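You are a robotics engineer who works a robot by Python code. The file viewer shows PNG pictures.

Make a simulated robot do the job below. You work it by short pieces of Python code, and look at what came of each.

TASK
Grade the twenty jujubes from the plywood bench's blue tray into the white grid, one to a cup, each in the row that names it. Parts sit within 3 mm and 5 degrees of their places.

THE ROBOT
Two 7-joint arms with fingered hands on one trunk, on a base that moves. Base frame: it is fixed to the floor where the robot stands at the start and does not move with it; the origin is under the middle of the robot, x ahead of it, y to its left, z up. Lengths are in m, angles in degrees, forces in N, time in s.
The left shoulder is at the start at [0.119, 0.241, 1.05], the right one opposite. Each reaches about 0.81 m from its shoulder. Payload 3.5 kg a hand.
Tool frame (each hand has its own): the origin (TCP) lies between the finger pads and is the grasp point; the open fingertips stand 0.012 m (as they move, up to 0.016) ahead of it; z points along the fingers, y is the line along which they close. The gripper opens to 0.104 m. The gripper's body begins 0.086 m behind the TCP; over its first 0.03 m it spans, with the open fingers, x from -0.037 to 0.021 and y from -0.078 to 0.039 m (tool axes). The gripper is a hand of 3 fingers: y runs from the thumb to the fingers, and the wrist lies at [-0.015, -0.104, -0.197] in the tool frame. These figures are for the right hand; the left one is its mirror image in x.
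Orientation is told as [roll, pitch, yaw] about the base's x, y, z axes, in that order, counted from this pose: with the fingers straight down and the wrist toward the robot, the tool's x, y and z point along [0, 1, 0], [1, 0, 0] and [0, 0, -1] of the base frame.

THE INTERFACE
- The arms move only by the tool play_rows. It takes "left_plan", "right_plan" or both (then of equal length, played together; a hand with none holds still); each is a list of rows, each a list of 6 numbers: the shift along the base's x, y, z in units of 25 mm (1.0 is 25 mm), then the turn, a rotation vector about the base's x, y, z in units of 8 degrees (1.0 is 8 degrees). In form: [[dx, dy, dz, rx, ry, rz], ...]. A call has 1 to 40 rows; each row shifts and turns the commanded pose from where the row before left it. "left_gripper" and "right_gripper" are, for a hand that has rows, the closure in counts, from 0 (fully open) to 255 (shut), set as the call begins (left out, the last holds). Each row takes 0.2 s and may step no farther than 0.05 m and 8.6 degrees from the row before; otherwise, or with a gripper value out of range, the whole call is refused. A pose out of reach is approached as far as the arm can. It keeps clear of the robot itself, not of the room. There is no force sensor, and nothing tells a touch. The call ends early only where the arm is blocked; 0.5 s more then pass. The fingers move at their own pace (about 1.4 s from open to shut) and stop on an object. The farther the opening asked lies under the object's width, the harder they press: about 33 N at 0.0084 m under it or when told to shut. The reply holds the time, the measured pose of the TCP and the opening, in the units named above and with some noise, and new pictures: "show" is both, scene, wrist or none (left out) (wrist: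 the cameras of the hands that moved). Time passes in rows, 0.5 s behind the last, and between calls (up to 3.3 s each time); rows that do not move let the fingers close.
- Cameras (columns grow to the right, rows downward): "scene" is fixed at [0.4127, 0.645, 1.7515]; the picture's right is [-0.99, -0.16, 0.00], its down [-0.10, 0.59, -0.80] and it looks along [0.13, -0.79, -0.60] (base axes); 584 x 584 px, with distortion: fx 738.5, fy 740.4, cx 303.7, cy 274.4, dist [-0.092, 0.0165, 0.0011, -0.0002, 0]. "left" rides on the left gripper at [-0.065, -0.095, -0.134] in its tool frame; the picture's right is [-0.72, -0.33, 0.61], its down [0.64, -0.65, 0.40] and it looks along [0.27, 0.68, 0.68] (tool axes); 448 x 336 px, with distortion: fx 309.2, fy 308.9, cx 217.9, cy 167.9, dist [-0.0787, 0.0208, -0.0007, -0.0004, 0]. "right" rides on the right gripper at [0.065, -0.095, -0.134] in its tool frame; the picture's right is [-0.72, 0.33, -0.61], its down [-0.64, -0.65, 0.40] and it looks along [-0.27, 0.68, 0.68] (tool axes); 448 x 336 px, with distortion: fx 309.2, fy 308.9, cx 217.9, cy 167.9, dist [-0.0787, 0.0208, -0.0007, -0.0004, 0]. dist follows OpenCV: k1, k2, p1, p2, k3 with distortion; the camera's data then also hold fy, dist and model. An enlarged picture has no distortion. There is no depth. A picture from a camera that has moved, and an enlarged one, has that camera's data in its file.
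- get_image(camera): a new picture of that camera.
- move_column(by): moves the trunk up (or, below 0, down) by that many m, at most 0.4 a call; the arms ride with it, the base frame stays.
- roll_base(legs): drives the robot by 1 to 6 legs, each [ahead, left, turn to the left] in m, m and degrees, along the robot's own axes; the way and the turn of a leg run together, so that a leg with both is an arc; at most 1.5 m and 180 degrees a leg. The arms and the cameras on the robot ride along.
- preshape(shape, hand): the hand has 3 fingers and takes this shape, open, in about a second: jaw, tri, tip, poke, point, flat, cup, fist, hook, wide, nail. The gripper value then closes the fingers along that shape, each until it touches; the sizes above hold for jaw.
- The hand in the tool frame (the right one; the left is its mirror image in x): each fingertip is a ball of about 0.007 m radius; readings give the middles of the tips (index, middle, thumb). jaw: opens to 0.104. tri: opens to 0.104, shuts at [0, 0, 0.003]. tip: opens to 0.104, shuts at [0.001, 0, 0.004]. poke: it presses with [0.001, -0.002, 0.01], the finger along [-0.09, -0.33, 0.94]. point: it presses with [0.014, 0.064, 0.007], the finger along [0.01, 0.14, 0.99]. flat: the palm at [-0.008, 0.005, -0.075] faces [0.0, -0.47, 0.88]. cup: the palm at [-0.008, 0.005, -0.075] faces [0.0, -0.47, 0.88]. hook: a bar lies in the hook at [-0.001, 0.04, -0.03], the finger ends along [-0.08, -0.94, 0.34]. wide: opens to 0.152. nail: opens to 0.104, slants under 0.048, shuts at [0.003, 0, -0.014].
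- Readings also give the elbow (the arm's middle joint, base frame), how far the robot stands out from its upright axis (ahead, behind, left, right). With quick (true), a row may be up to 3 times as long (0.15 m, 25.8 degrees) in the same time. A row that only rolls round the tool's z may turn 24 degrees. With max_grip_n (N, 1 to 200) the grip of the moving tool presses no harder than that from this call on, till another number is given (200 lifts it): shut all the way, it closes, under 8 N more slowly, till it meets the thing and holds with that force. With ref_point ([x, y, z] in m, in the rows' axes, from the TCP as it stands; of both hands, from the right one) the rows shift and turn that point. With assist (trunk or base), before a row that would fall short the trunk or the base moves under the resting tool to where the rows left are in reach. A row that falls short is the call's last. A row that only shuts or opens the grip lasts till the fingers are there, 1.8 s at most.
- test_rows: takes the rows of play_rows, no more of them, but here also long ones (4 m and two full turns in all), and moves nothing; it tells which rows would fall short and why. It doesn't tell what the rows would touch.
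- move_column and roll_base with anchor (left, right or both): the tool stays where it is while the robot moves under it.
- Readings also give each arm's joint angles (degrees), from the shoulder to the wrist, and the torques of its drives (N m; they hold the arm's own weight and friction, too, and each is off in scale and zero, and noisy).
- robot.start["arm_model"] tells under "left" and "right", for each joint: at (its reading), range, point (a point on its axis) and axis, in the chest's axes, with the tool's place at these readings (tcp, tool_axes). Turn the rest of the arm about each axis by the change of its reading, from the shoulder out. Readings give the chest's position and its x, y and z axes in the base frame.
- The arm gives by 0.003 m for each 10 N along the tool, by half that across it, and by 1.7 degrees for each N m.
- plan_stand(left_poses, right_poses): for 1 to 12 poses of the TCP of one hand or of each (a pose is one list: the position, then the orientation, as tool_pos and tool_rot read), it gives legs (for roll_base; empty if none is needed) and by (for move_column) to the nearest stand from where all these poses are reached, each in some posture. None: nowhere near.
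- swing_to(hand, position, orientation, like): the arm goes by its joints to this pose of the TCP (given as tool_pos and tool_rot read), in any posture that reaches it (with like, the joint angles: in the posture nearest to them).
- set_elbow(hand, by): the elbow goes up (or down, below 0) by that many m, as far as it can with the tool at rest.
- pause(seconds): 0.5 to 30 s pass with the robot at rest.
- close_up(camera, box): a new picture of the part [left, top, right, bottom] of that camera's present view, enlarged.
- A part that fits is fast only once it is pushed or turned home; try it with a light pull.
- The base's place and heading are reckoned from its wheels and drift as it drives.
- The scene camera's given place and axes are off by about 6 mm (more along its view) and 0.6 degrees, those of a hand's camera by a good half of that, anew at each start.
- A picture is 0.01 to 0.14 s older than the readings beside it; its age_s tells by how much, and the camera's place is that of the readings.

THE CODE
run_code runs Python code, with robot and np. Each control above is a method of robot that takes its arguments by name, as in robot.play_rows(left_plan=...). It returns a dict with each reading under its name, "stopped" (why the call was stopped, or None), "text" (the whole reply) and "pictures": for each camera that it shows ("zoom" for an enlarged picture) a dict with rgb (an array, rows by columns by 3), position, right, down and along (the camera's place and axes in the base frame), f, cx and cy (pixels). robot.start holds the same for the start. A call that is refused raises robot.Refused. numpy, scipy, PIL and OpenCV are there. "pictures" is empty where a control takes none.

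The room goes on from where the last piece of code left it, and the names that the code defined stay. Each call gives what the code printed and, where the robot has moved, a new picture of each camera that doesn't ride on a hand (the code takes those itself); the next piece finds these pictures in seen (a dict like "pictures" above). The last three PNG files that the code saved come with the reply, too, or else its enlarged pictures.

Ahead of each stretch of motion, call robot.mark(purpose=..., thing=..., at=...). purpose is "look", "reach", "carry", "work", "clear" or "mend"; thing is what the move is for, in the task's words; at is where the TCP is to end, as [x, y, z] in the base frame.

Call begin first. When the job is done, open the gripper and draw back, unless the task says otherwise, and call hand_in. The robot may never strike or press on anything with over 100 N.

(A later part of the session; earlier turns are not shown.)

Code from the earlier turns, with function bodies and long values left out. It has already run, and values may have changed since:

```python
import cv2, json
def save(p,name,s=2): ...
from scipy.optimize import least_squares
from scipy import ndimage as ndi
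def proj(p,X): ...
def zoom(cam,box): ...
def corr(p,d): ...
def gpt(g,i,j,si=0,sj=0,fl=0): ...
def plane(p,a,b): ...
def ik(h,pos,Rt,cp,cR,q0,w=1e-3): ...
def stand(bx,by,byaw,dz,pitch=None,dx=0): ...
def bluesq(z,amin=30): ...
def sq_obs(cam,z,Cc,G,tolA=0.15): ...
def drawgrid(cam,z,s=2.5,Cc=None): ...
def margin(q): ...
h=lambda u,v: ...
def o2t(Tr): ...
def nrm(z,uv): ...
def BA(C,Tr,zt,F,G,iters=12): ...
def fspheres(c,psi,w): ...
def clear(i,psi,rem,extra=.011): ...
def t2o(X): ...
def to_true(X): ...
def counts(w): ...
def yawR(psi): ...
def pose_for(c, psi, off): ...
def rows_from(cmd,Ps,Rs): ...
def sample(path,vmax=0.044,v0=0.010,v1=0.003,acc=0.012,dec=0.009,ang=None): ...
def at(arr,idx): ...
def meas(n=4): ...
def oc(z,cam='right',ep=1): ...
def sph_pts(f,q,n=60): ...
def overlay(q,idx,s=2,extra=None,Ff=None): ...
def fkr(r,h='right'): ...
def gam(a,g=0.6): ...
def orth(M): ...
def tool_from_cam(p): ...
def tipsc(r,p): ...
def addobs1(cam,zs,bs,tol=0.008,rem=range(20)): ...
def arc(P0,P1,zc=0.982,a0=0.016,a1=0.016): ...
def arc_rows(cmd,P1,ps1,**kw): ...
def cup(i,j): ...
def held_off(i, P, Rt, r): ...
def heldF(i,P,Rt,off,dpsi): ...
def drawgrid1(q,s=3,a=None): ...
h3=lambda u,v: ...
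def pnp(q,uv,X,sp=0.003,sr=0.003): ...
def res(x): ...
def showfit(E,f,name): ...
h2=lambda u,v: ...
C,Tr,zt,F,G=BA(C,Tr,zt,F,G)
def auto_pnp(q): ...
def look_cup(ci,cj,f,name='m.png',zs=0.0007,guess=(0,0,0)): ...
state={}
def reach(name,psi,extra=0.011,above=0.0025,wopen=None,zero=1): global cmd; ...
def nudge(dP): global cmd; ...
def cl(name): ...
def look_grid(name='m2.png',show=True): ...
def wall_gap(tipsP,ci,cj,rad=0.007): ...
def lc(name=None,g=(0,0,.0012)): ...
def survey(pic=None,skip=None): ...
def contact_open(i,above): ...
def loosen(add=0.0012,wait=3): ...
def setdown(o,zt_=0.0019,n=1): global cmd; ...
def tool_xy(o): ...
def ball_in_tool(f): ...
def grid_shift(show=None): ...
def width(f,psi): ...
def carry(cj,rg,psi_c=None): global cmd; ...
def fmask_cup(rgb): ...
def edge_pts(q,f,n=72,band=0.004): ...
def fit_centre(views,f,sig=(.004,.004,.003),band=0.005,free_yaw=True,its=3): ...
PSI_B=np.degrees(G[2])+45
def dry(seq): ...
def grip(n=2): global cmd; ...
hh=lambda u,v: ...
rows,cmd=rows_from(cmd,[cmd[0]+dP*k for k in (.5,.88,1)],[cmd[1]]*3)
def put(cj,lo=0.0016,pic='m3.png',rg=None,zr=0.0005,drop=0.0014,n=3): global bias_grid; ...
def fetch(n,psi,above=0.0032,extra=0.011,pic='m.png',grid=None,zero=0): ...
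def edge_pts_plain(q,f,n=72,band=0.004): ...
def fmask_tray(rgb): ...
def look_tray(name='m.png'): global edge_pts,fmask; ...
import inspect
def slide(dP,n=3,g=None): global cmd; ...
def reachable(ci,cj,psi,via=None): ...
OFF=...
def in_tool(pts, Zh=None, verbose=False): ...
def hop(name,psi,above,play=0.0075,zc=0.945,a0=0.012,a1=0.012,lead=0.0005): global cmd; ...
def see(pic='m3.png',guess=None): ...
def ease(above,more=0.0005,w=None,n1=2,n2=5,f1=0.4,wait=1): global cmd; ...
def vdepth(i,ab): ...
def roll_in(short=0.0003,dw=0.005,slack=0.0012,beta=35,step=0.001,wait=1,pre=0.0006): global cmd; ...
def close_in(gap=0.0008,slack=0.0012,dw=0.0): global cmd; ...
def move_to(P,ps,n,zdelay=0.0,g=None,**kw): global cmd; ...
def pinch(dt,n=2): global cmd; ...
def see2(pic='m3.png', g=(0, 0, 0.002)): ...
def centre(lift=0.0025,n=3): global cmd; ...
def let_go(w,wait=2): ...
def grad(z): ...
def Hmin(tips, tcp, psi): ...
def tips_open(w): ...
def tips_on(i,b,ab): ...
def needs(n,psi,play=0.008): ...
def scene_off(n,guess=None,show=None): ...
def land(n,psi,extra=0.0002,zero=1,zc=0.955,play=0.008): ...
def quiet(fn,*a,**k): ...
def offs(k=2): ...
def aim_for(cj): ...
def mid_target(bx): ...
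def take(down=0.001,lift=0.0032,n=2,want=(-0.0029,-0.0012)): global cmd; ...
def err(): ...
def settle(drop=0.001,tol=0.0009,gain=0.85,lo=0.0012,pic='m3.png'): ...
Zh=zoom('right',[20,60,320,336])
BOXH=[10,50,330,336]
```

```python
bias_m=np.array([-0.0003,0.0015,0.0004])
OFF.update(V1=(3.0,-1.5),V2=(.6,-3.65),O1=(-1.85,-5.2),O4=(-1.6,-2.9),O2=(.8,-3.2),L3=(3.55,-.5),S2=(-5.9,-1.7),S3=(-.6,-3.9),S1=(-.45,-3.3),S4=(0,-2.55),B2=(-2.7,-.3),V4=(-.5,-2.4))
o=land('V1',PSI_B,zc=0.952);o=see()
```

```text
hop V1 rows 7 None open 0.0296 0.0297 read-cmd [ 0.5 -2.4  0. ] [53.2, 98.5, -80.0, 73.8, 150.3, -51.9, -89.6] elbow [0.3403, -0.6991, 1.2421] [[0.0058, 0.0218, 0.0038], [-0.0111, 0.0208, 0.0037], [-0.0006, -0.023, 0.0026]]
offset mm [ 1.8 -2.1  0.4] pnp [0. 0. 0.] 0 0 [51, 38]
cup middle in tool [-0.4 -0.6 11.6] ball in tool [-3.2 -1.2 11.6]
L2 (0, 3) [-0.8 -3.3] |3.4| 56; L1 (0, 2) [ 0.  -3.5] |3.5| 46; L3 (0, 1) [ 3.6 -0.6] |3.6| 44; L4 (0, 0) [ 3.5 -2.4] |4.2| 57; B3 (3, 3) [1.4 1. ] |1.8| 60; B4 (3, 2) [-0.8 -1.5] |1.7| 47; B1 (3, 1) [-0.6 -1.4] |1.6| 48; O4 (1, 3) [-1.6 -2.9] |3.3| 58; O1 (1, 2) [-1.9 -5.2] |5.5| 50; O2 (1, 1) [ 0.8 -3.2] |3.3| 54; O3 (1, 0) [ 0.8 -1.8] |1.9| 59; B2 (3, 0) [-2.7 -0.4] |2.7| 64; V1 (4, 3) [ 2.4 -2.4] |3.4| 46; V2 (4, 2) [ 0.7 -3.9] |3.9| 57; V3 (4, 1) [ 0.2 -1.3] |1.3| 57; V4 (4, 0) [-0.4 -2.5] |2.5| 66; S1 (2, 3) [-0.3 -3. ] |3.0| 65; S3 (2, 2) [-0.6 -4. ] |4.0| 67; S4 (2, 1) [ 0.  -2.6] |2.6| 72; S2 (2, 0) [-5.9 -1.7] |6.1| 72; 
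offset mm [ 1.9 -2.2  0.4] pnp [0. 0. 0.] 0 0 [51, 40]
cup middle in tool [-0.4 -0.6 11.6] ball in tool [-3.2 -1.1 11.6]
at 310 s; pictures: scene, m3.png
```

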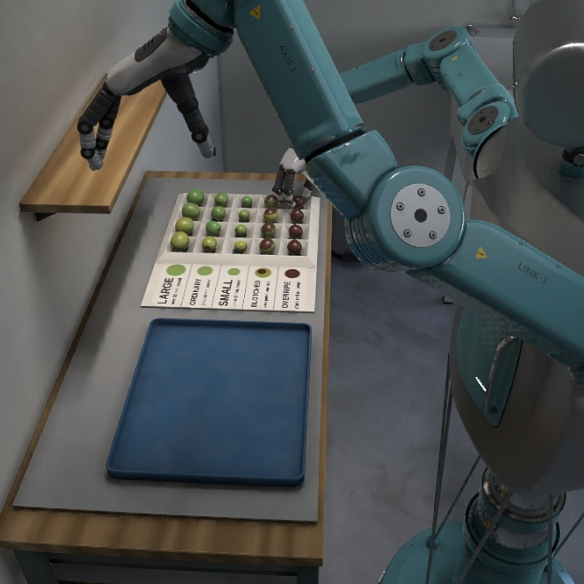

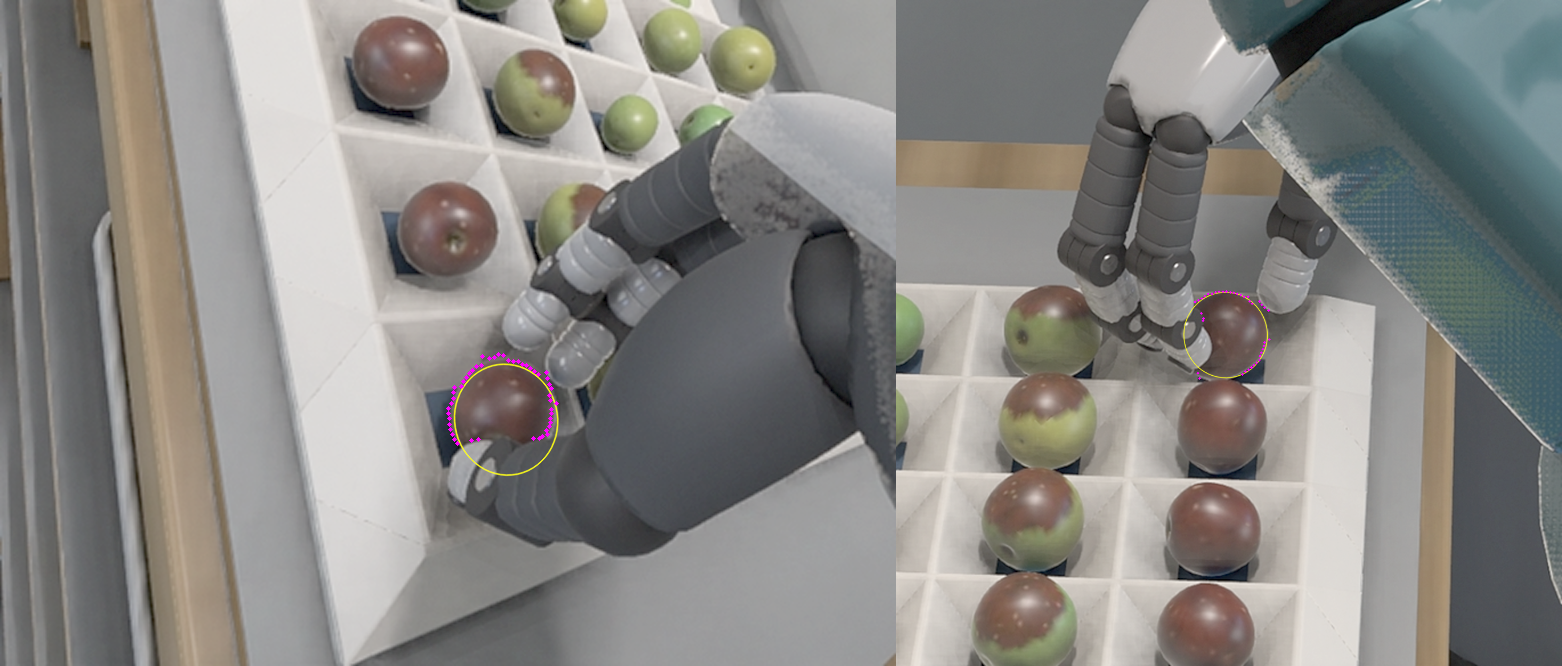

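```python
auto_pnp_old=auto_pnp
def feats(q,qq,b):
    a=cv2.GaussianBlur(q['rgb'].astype(np.float32),(0,0),0.8);g=a.mean(2);sat=(a.max(2)-a.min(2))/(g+1)
    m=((a[...,2]>1.22*a[...,0]+1)&(a[...,2]>a[...,1])).astype(np.float32)
    mc=lambda im,U,cv=-1: ndi.map_coordinates(im,[U[:,1],U[:,0]],order=1,cval=cv)
    pts=[];A=[];Bq=[];kind=[]
    def near(p):
        v=p-qq['position'];return v@qq['along']/np.linalg.norm(v)>0.65 and np.linalg.norm(v)<0.30
    for i in range(5):
        for j in range(4):
            cs=[gpt(G,i+.5,j+.5,a_,b_,1) for a_,b_ in ((-1,-1),(-1,1),(1,1),(1,-1))];cc=cup(i,j)
            if not near(cc): continue
            for k in range(4):
                p0,p1=cs[k],cs[(k+1)%4];nn=(p0+p1)/2-cc;nn/=np.linalg.norm(nn)
                for w in (.15,.32,.5,.68,.85):
                    t=np.linspace(-b,b,41);U=proj(qq,p0+(p1-p0)*w+t[:,None]*nn);vv=mc(m,U)
                    if vv.min()<0: continue
                    tr=np.where((vv[:-1]>.5)&(vv[1:]<=.5))[0]
                    if len(tr)!=1 or vv[-1]>.5 or tr[0]>36: continue
                    px=np.array([mc(a[...,c],U) for c in range(3)]).T
                    if px[-1,0]<2*px[max(0,tr[0]-4),0] or abs(px[-1,1]/px[-1,0]-0.98)>.05: continue
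                    gg=np.diff(px[:,0]);gg[:max(0,tr[0]-5)]=0;kk=int(gg.argmax());lo,hi=max(0,kk-4),min(40,kk+5)
                    km=(np.arange(lo,hi)*np.maximum(gg[lo:hi],0)).sum()/np.maximum(gg[lo:hi],0).sum()+.5
                    pts.append(at(U,[km])[0]);A.append(p0);Bq.append(p1);kind.append(0)
    segs=[(gpt(G,i,j),gpt(G,i,j+1)) for i in range(1,5) for j in range(4)]+[(gpt(G,i,j),gpt(G,i+1,j)) for i in range(5) for j in range(1,4)]
    for p0,p1 in segs:
        if not near((p0+p1)/2): continue
        e=(p1-p0)/np.linalg.norm(p1-p0);nn=np.array([-e[1],e[0],0]);nb=int((b+.003)/.0001);t=np.arange(-nb,nb+1)*.0001
        for w in (.15,.32,.5,.68,.85):
            Us=[proj(qq,p0+(p1-p0)*w+e*s_+t[:,None]*nn) for s_ in (-.002,0,.002)]
            v=np.array([mc(g,U) for U in Us])
            if v.min()<0.55*v.max() or v.max()<110 or max(mc(sat,U,1).max() for U in Us)>0.13: continue
            v=v.mean(0);dv=ndi.gaussian_filter1d(v,3,order=1);best=(0,0)
            for hw in range(8,17):
                sc=np.sqrt(np.maximum(dv[:-2*hw],0)*np.maximum(-dv[2*hw:],0));k=int(sc.argmax())
                if sc[k]>best[0]: best=(sc[k],k+hw,hw)
            if best[0]<0.35: continue
            pts.append(Us[1][best[1]]);A.append(p0);Bq.append(p1);kind.append(1)
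    return np.array(pts),np.array(A),np.array(Bq),np.array(kind)
def auto_pnp(q,show=None):
    d=np.zeros(6)
    for b in (0.004,0.002):
        pts,A,Bq,kind=feats(q,corr(q,d),b)
        if len(pts)<8: return None,0,0
        def res(d):
            qq=corr(q,d);ua,ub=proj(qq,A),proj(qq,Bq);e=ub-ua;e/=np.linalg.norm(e,axis=1,keepdims=True)
            return np.r_[(e[:,0]*(pts-ua)[:,1]-e[:,1]*(pts-ua)[:,0])/0.7,d[:3]/.0012,d[3:]/.003]
        d=least_squares(res,d,x_scale=.001,loss='soft_l1').x
    rr=np.abs(res(d)[:-6])*.7
    if show:
        im=cv2.resize(q['rgb'],None,fx=3,fy=3,interpolation=cv2.INTER_CUBIC).copy()
        for p,r_,k in zip(pts,rr,kind): cv2.circle(im,tuple(int(x) for x in (p+.5)*3),3,(255,0,0) if r_>0.8 else (0,255,0),-1)
        save(im,show,1);print('floor',(kind==0).sum(),np.round(np.median(rr[kind==0]),2),'ridge',(kind==1).sum(),np.round(np.median(rr[kind==1]),2))
    return d,len(pts),float(np.median(rr))
for k in range(2): print(auto_pnp(oc(zoom('right',BOXH)),'m2.png'))
o=see()
```

```text
floor 32 0.43 ridge 16 0.41
(array([ 0.0015,  0.0002, -0.0003, -0.0007, -0.0008, -0.0014]), 48, 0.4219389446805777)
floor 29 0.37 ridge 16 0.33
(array([ 0.0016,  0.0002, -0.0001, -0.0006, -0.0004, -0.0021]), 45, 0.35873447117790036)
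offset mm [ 2.6 -1.   0.4] pnp [ 1.6  0.1 -0.1] 46 0.36 [58, 35]
cup middle in tool [ 0.7 -1.  12.7] ball in tool [-1.9 -0.2 12.7]
at 310 s; pictures: m2.png, m3.png
```

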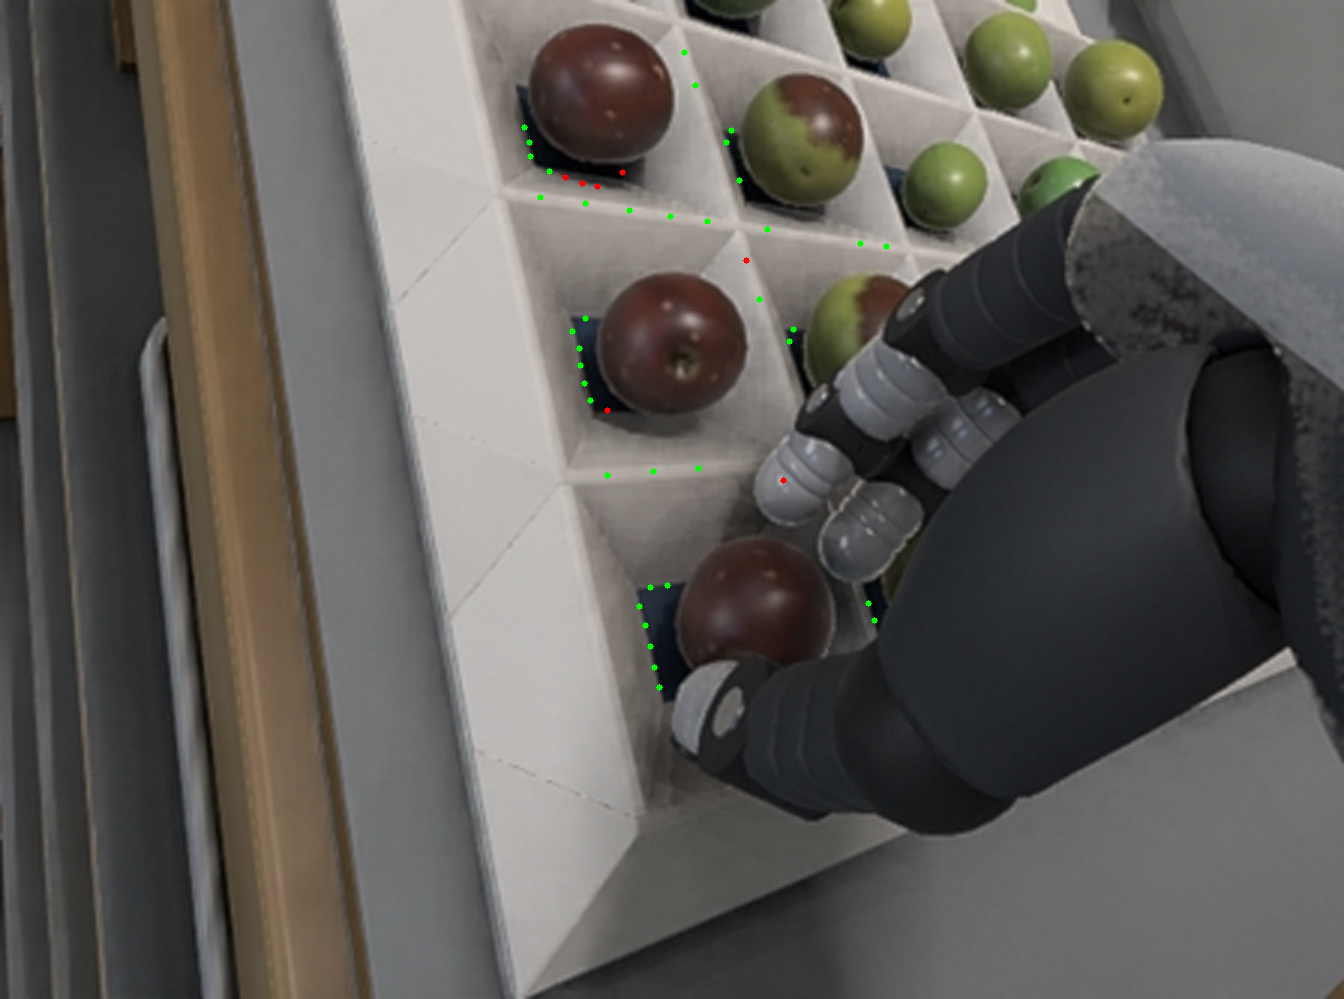

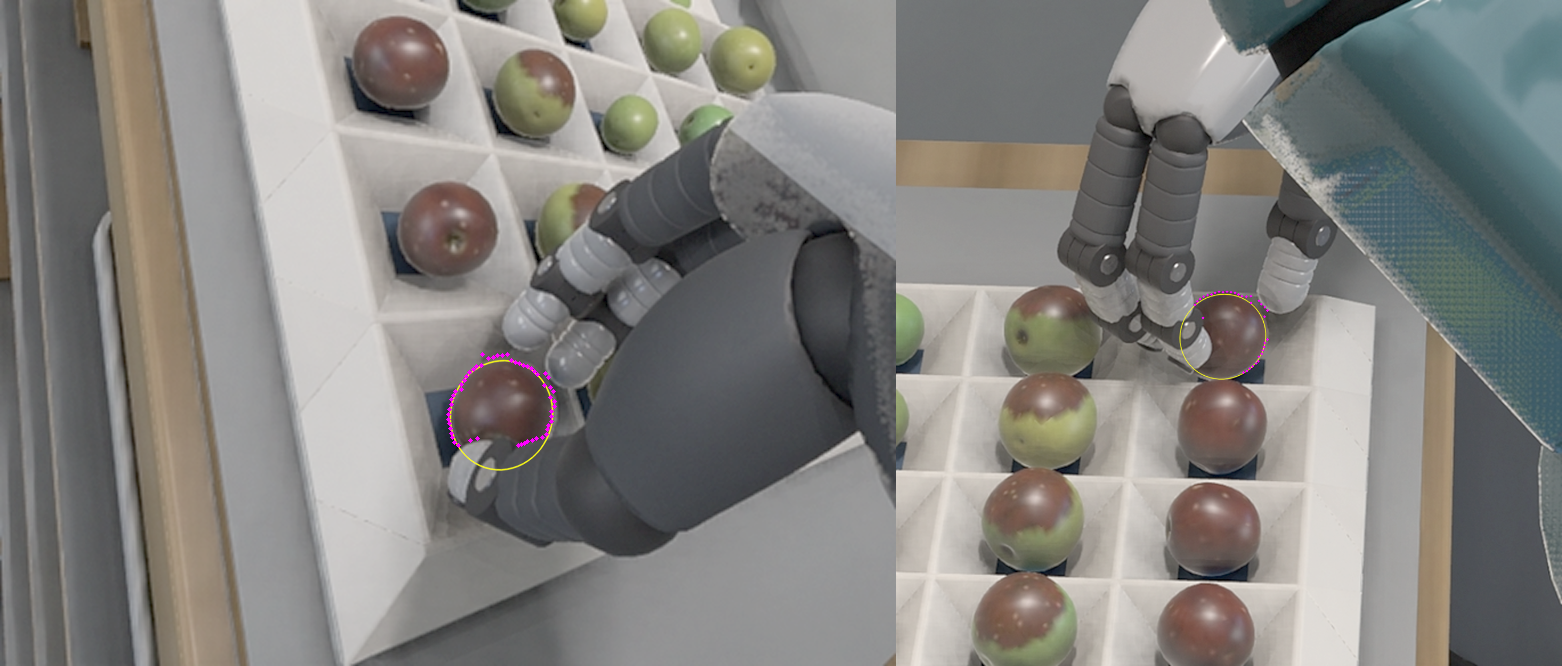

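```python
def settle(drop=0.0012,tol=0.0011,gain=0.75,lo=0.0011,pic='m3.png'):
    e=err();h=state['mid'][2]-state['ball2'][2];dz=max(0.,h-drop)
    if np.hypot(*e)>tol or dz>0.0008:
        slide(cmd[1]@np.r_[gain*e,dz],2);see2(None,g=(0,0,.0015));e=err();h=state['mid'][2]-state['ball2'][2]
    assert np.hypot(*e)<0.0015 and h<0.0026,'not over the middle'
    let_go(contact_open(state['i'],state['ball2'][2]-0.0035)+lo);return see(pic,guess=(0,0))
r=take(down=0.003,lift=0.003);o=see2('m2.png');e=err()
```

```text
take [0.8 0.8 3. ] [4.  0.7 0. ] None 0.022 [[0.0063, 0.0175, 0.0036], [-0.0118, 0.0175, 0.004], [0.0004, -0.0199, 0.0027]] read-cmd [ 0.6 -2.5  0.4]
offset mm [-0.6  1.1  2.5] pnp [-1.2  0.2  0.1] 44 0.41 [46, 34]
cup middle in tool [-3.2 -2.2 11. ] ball in tool [-2.  -1.7  9. ] held at [-1.9 -0.2 12.7]
hand error in tool [-0.7 -0.5] height 2.1
at 312 s; pictures: scene, m2.png
```

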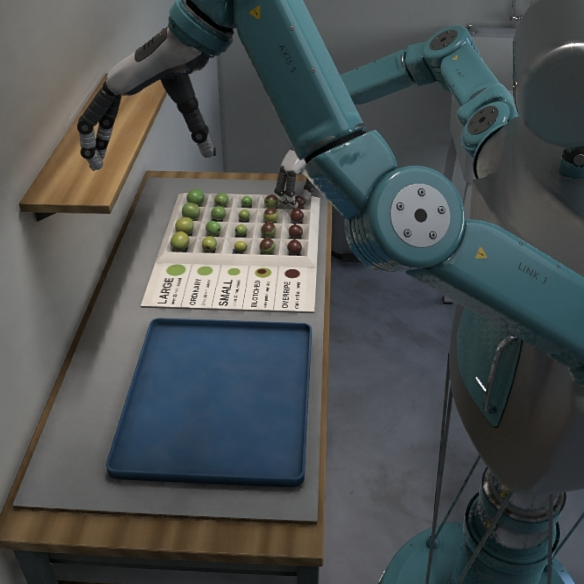

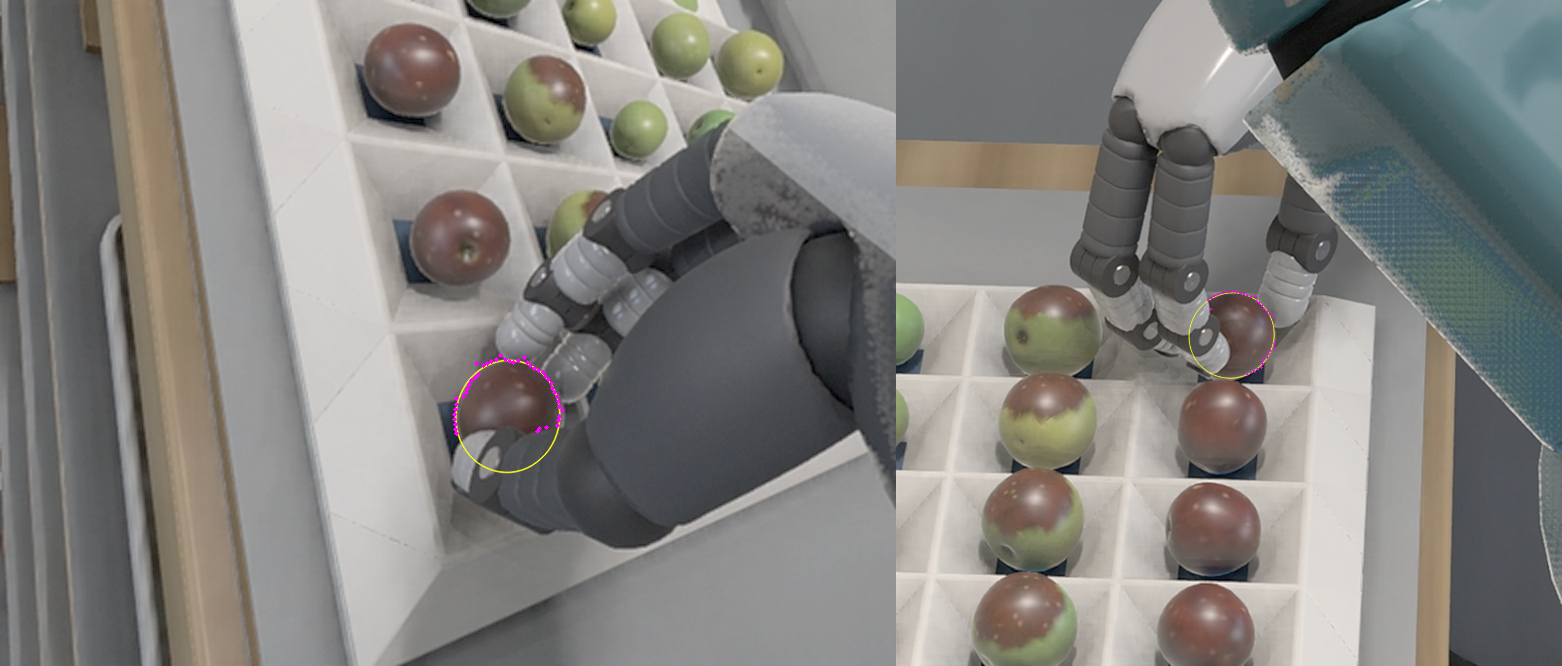

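```python
o=settle()
```

```text
hand error in tool [-0.7 -0.5] height 2.1
read-cmd [ 0.3 -1.1 -0.5] None 0.022
offset mm [-0.   0.9  0.9] pnp [-0.9  0.9  0.4] 42 0.37 [46, 33]
cup middle in tool [-2.7 -2.3  9.5] ball in tool [-2.1 -1.7  9. ] held at [-1.9 -0.2 12.7]
hand error in tool [-0.  -0.7] height 0.5
let go 0.0249 0.0234 [[0.0063, 0.018, 0.0046], [-0.0119, 0.0188, 0.004], [0.0, -0.0219, 0.0027]]
offset mm [0.3 1.1 0.4] pnp [-1.   0.6 -0.4] 41 0.33 [48, 33]
cup middle in tool [-3.  -2.4 10.3] ball in tool [-2.5 -1.3 10.3]
at 314 s; pictures: scene, m3.png
```

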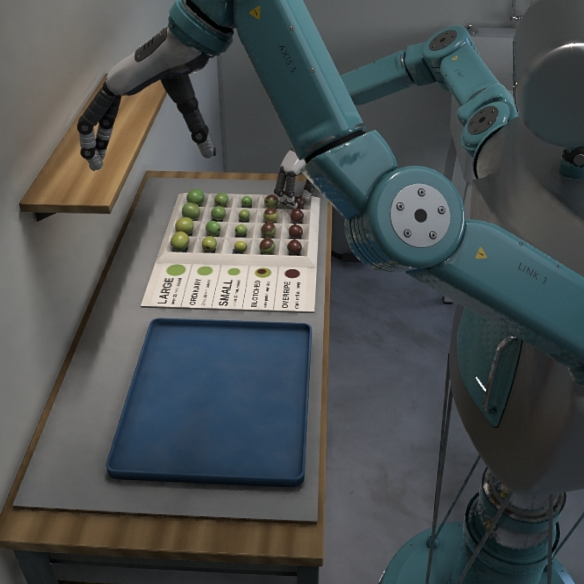

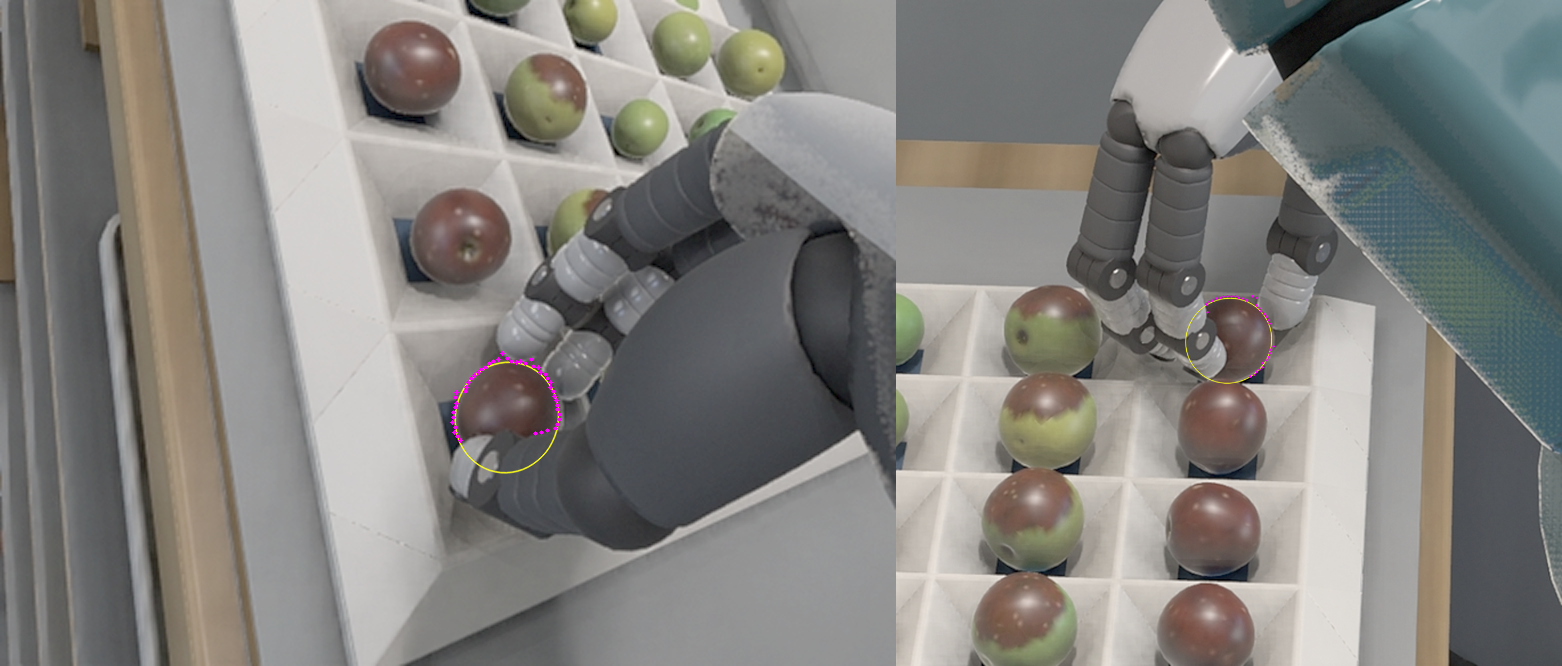

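```python
def recentre(n,psi,zc=0.952,zero=1,lift=0.0026,go=True):
    if go:
        o=see(None,guess=state['o'][:2]*1000);assert np.hypot(*o[:2])<0.0027,'last one rolled'
        o1=land(n,psi,zc=zc,zero=zero);o=see('m.png')
        assert np.hypot(*(o-o1)[:2])<0.0007 and np.hypot(*(o[:2]-np.array(OFF[n])/1000))<0.0018,'moved'
    b=state['ball'];assert abs(b[0]+.0029)<.0035 and abs(b[1]+.0012)<.0035,'not centred'
    nd=needs(n,psi);ab=b[2]-0.0035;down=float(np.clip(ab-(max(nd[1],nd[2],4.0)+0.6)/1000,0,0.0032))
    take(down=down,lift=lift);see2('m2.png')
    assert abs(state['ball2'][0]+.0029)<.003,'held askew'
    return settle()
o=recentre('V2',PSI_B)
```

```text
offset mm [0.3 1.1 0.4] pnp [-1.   0.7 -0.2] 44 0.38 [48, 33]
cup middle in tool [-3.  -2.3 10.4] ball in tool [-2.6 -1.2 10.4]
hop V2 rows 7 None open 0.0311 0.0313 read-cmd [ 1.3 -2.5 -0.4] [52.0, 101.8, -79.0, 88.6, 145.3, -42.0, -81.2] elbow [0.3262, -0.7017, 1.2551] [[0.0057, 0.0218, 0.0033], [-0.0111, 0.0231, 0.0039], [0.0007, -0.0234, 0.0031]]
offset mm [ 0.6 -2.8  0.4] pnp [-0.5  0.6  1.2] 52 0.33 [65, 34]
cup middle in tool [ 1.8  1.3 10. ] ball in tool [-0.4 -0.5 10. ]
L2 (0, 3) [-0.8 -3.3] |3.3| 56; L1 (0, 2) [-0.  -3.7] |3.7| 45; L3 (0, 1) [ 3.6 -0.6] |3.6| 43; L4 (0, 0) [ 3.5 -2.8] |4.5| 57; B3 (3, 3) [1.4 0.6] |1.5| 34; B4 (3, 2) [-0.6 -0.9] |1.1| 54; B1 (3, 1) [-0.7 -1.2] |1.4| 48; O4 (1, 3) [-1.6 -2.9] |3.4| 58; O1 (1, 2) [-1.9 -5.1] |5.5| 50; O2 (1, 1) [ 0.8 -3.2] |3.3| 54; O3 (1, 0) [ 0.8 -1.8] |1.9| 58; B2 (3, 0) [-2.7 -0.4] |2.8| 64; V1 (4, 3) [ 1.2 -0. ] |1.2| 60; V2 (4, 2) [ 0.3 -4.1] |4.1| 48; V3 (4, 1) [ 0.2 -1.3] |1.3| 57; V4 (4, 0) [-0.5 -2.4] |2.4| 66; S1 (2, 3) [-0.3 -3.1] |3.1| 65; S3 (2, 2) [-0.6 -4. ] |4.1| 67; S4 (2, 1) [-0.  -2.6] |2.6| 72; S2 (2, 0) [-6.  -1.6] |6.2| 72;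 
offset mm [ 0.6 -2.7  0.4] pnp [-0.5  0.6  1.2] 50 0.32 [64, 33]
cup middle in tool [ 1.7  1.4 10.2] ball in tool [-0.5 -0.3 10.2]
take [1.9 0.7 2. ] [ 4.5  2.9 -0.6] None 0.0231 [[0.0056, 0.0177, 0.004], [-0.0111, 0.0186, 0.0046], [0.0002, -0.02, 0.0033]] read-cmd [ 0.8 -1.2  1.5]
offset mm [-1.   2.8  3. ] pnp [-1.8  0.7  1.4] 54 0.37 [49, 30]
cup middle in tool [-3.7 -1.9 10.8] ball in tool [-1.2 -0.3  8.2] held at [-0.5 -0.3 10.2]
hand error in tool [-2.2 -0.4] height 2.6
read-cmd [-0.8 -2.   0.5] None 0.0231
offset mm [-1.6  2.4  1.5] pnp [-1.7  0.1 -0.5] 53 0.36 [49, 30]
cup middle in tool [-4.  -1.3  9. ] ball in tool [-1.2 -0.4  7.9] held at [-0.5 -0.3 10.2]
hand error in tool [-2.4  0.2] height 1.1
Traceback (most recent call last):
  File "code123", line 11, in <module>
    o=recentre('V2',PSI_B)
  File "code123", line 10, in recentre
    return settle()
  File "code121", line 5, in settle
    assert np.hypot(*e)<0.0015 and h<0.0026,'not over the middle'
           ^^^^^^^^^^^^^^^^^^^^^^^^^^^^^^^^
AssertionError: not over the middle
at 318 s; pictures: scene, m.png, m2.png
```

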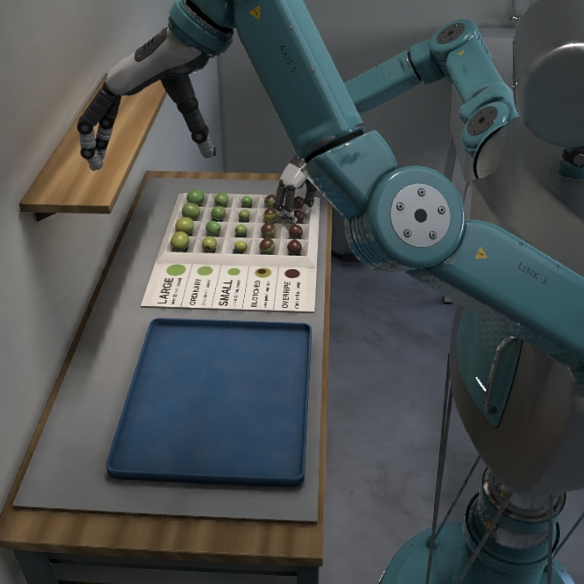

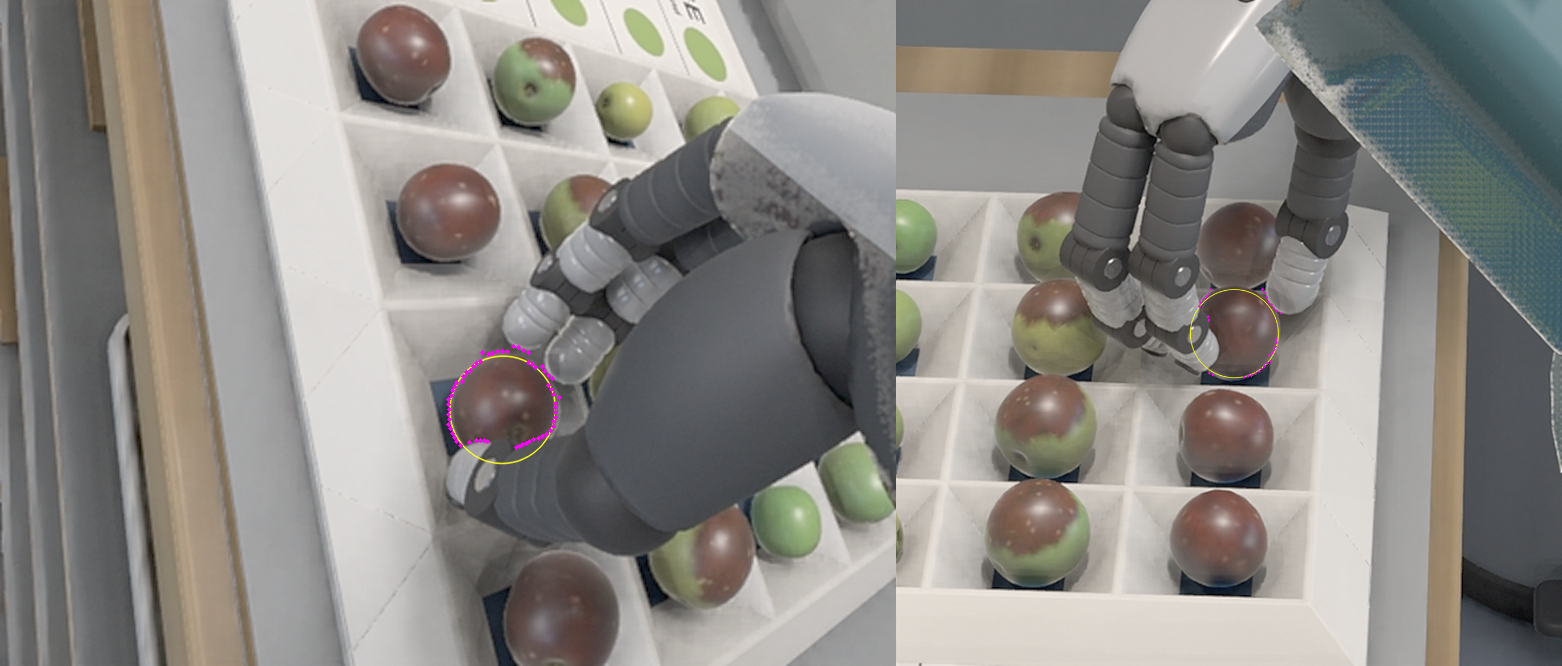

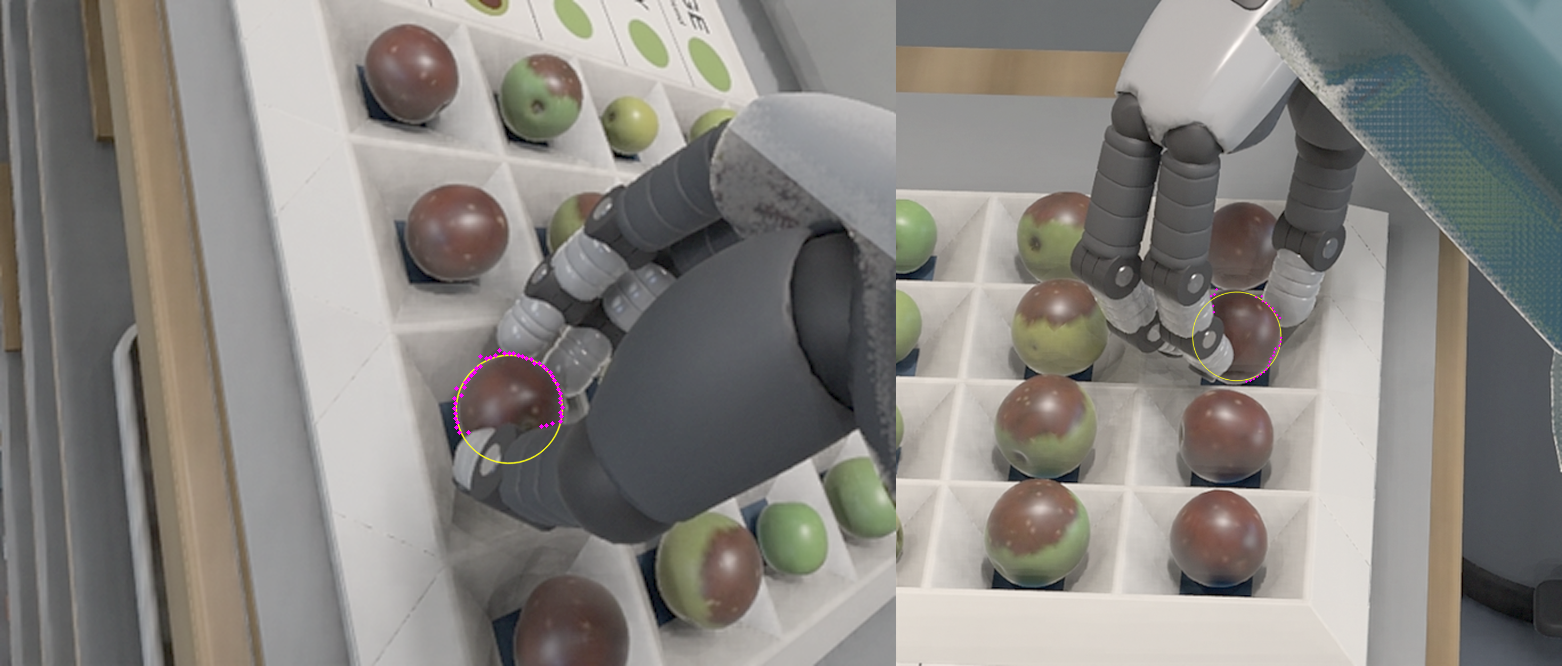

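```python
o=settle(gain=0.7,drop=0.0015)
```

```text
hand error in tool [-2.4  0.2] height 1.1
read-cmd [-1.3 -1.4 -0.2] None 0.0231
offset mm [-0.4  1.2  1. ] pnp [-1.3  1.6  0.1] 51 0.36 [49, 29]
cup middle in tool [-2.5 -1.   8.9] ball in tool [-1.5 -0.3  8.2] held at [-0.5 -0.3 10.2]
hand error in tool [-0.7  0.5] height 0.6
let go 0.026 0.0247 [[0.0058, 0.0186, 0.004], [-0.011, 0.0203, 0.0037], [-0.0001, -0.0225, 0.0034]]
offset mm [0.5 1.  0.4] pnp [-1.   1.3  0.2] 54 0.35 [53, 30]
cup middle in tool [-2.3 -1.1  9.2] ball in tool [-2.  -0.   9.2]
at 320 s; pictures: scene, m3.png
```

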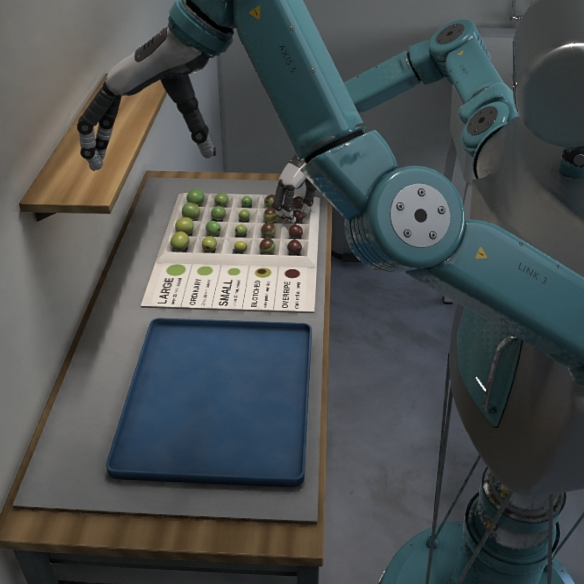

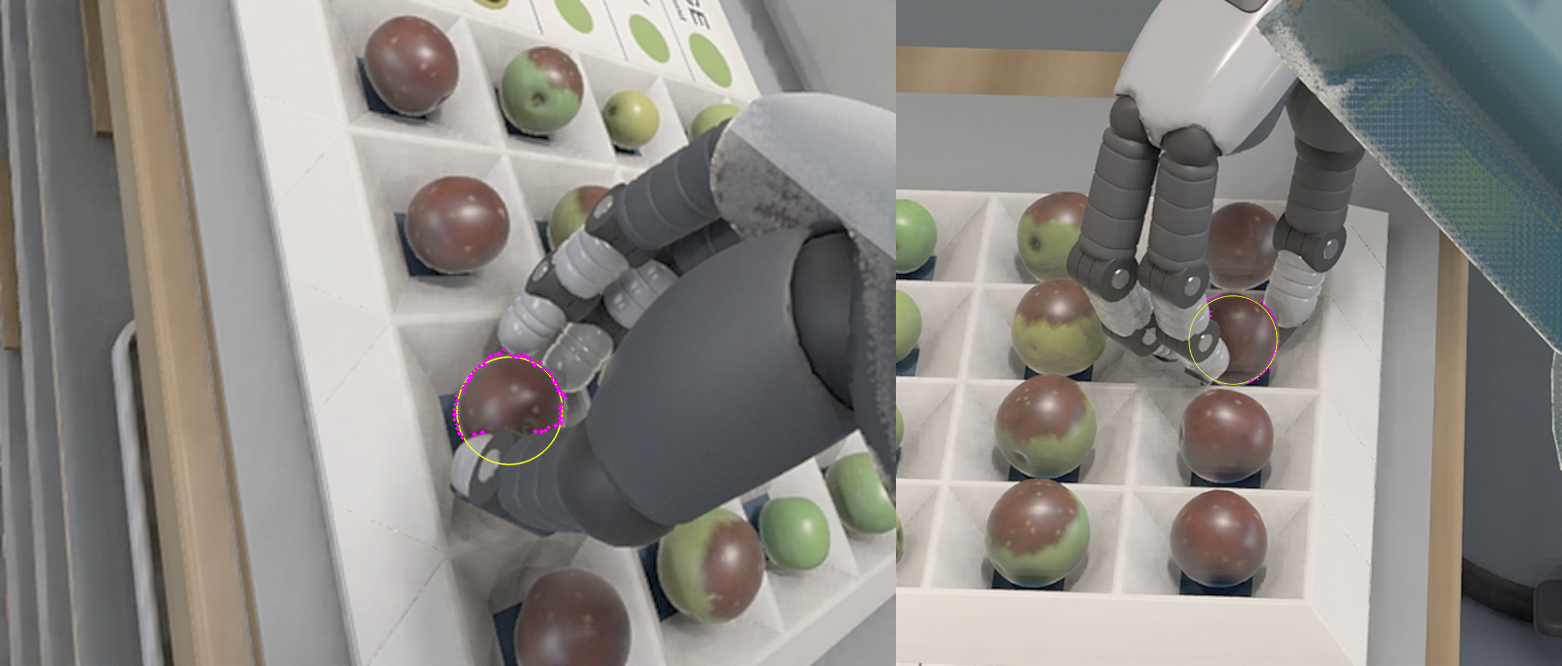

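```python
exec(inspect.getsource(settle).replace("""    assert np.hypot""","""    if np.hypot(*e)>=0.0015:
        slide(cmd[1]@np.r_[gain*e,max(0.,h-0.0016)],2);see2(None,g=(0,0,.0015));e=err();h=state['mid'][2]-state['ball2'][2]
    assert np.hypot"""))
def aim_for(cj): return np.array([0.0001,0.0005,0])
bias_m=np.array([0.0003,0.0012,0.0006])
o=recentre('B2',PSI_B,zero=0,zc=0.955,lift=0.0022)
```

```text
offset mm [0.7 1.  0.4] pnp [-1.1  1.2  0.3] 50 0.45 [52, 29]
cup middle in tool [-2.2 -1.2  9.1] ball in tool [-2.1  0.   9.1]
hop B2 rows 8 None open 0.0339 0.0318 read-cmd [ 1.8 -2.5  0.9] [44.4, 92.3, -61.7, 101.3, 114.1, -35.3, -43.6] elbow [0.3615, -0.6915, 1.2256] [[0.0058, 0.0245, 0.0046], [-0.0112, 0.0241, 0.0038], [-0.0007, -0.025, 0.0028]]
offset mm [-2.9 -0.   0.4] pnp [-0.6  1.9 -0.6] 25 0.16 [59, 58]
cup middle in tool [-2.3 -0.3 10.5] ball in tool [-0.1 -2.1 10.5]
L2 (0, 3) [-0.8 -3.3] |3.3| 56; L1 (0, 2) [ 0.  -3.7] |3.7| 46; L3 (0, 1) [ 3.5 -0.5] |3.6| 43; L4 (0, 0) [ 3.6 -2.7] |4.5| 58; B3 (3, 3) [0. 0.] |0.0| 0; B4 (3, 2) [0.1 2.6] |2.6| 35; B1 (3, 1) [-0.5 -1.7] |1.8| 43; O4 (1, 3) [-1.6 -2.9] |3.3| 59; O1 (1, 2) [-1.9 -5. ] |5.4| 50; O2 (1, 1) [ 0.8 -3.2] |3.3| 54; O3 (1, 0) [ 0.7 -1.8] |1.9| 58; B2 (3, 0) [-3.1 -0.8] |3.2| 64; V1 (4, 3) [0.7 0.7] |1.0| 62; V2 (4, 2) [0.5 0.3] |0.6| 48; V3 (4, 1) [ 0.2 -0.9] |0.9| 54; V4 (4, 0) [-0.4 -2.5] |2.5| 66; S1 (2, 3) [-0.5 -3. ] |3.0| 42; S3 (2, 2) [-1.5 -3.7] |4.0| 28; S4 (2, 1) [-0.2 -3.9] |3.9| 19; S2 (2, 0) [-5.  -1.1] |5.1| 72; 
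offset mm [-2.9 -0.   0.4] pnp [-0.7  1.9 -0.6] 26 0.16 [59, 59]
cup middle in tool [-2.3 -0.3 10.5] ball in tool [-0.  -2.1 10.5]
take [2.3 0.  2.4] [0.2 0.8 0.2] None 0.024 [[0.0056, 0.0195, 0.0031], [-0.0111, 0.0198, 0.0043], [0.0, -0.0197, 0.0027]] read-cmd [ 2.3 -0.7  0.8]
offset mm [-1.1  2.3 -0. ] pnp [-1.8 -0.3  0.8] 31 0.21 [47, 47]
cup middle in tool [-4.4 -1.2 10. ] ball in tool [-2.1 -0.1 10.4] held at [-0.  -2.1 10.5]
hand error in tool [-2.1 -0. ] height -0.4
read-cmd [ 0.7 -2.1  0.5] None 0.0237
offset mm [-0.4  1.9 -0.1] pnp [-1.   0.5  1.2] 31 0.22 [49, 46]
cup middle in tool [-3.  -1.2  9.4] ball in tool [-1.5 -0.   9.8] held at [-0.  -2.1 10.5]
hand error in tool [-1.3 -0.1] height -0.5
let go 0.0274 0.0267 [[0.0065, 0.0221, 0.0044], [-0.011, 0.0219, 0.0038], [0.0006, -0.0218, 0.0036]]
offset mm [0.5 2.1 0.4] pnp [-0.7  0.6  2. ] 31 0.3 [54, 48]
cup middle in tool [-2.3 -1.9  9.5] ball in tool [-1.4 -0.   9.5]
at 325 s; pictures: scene, m.png, m2.png, m3.png
```

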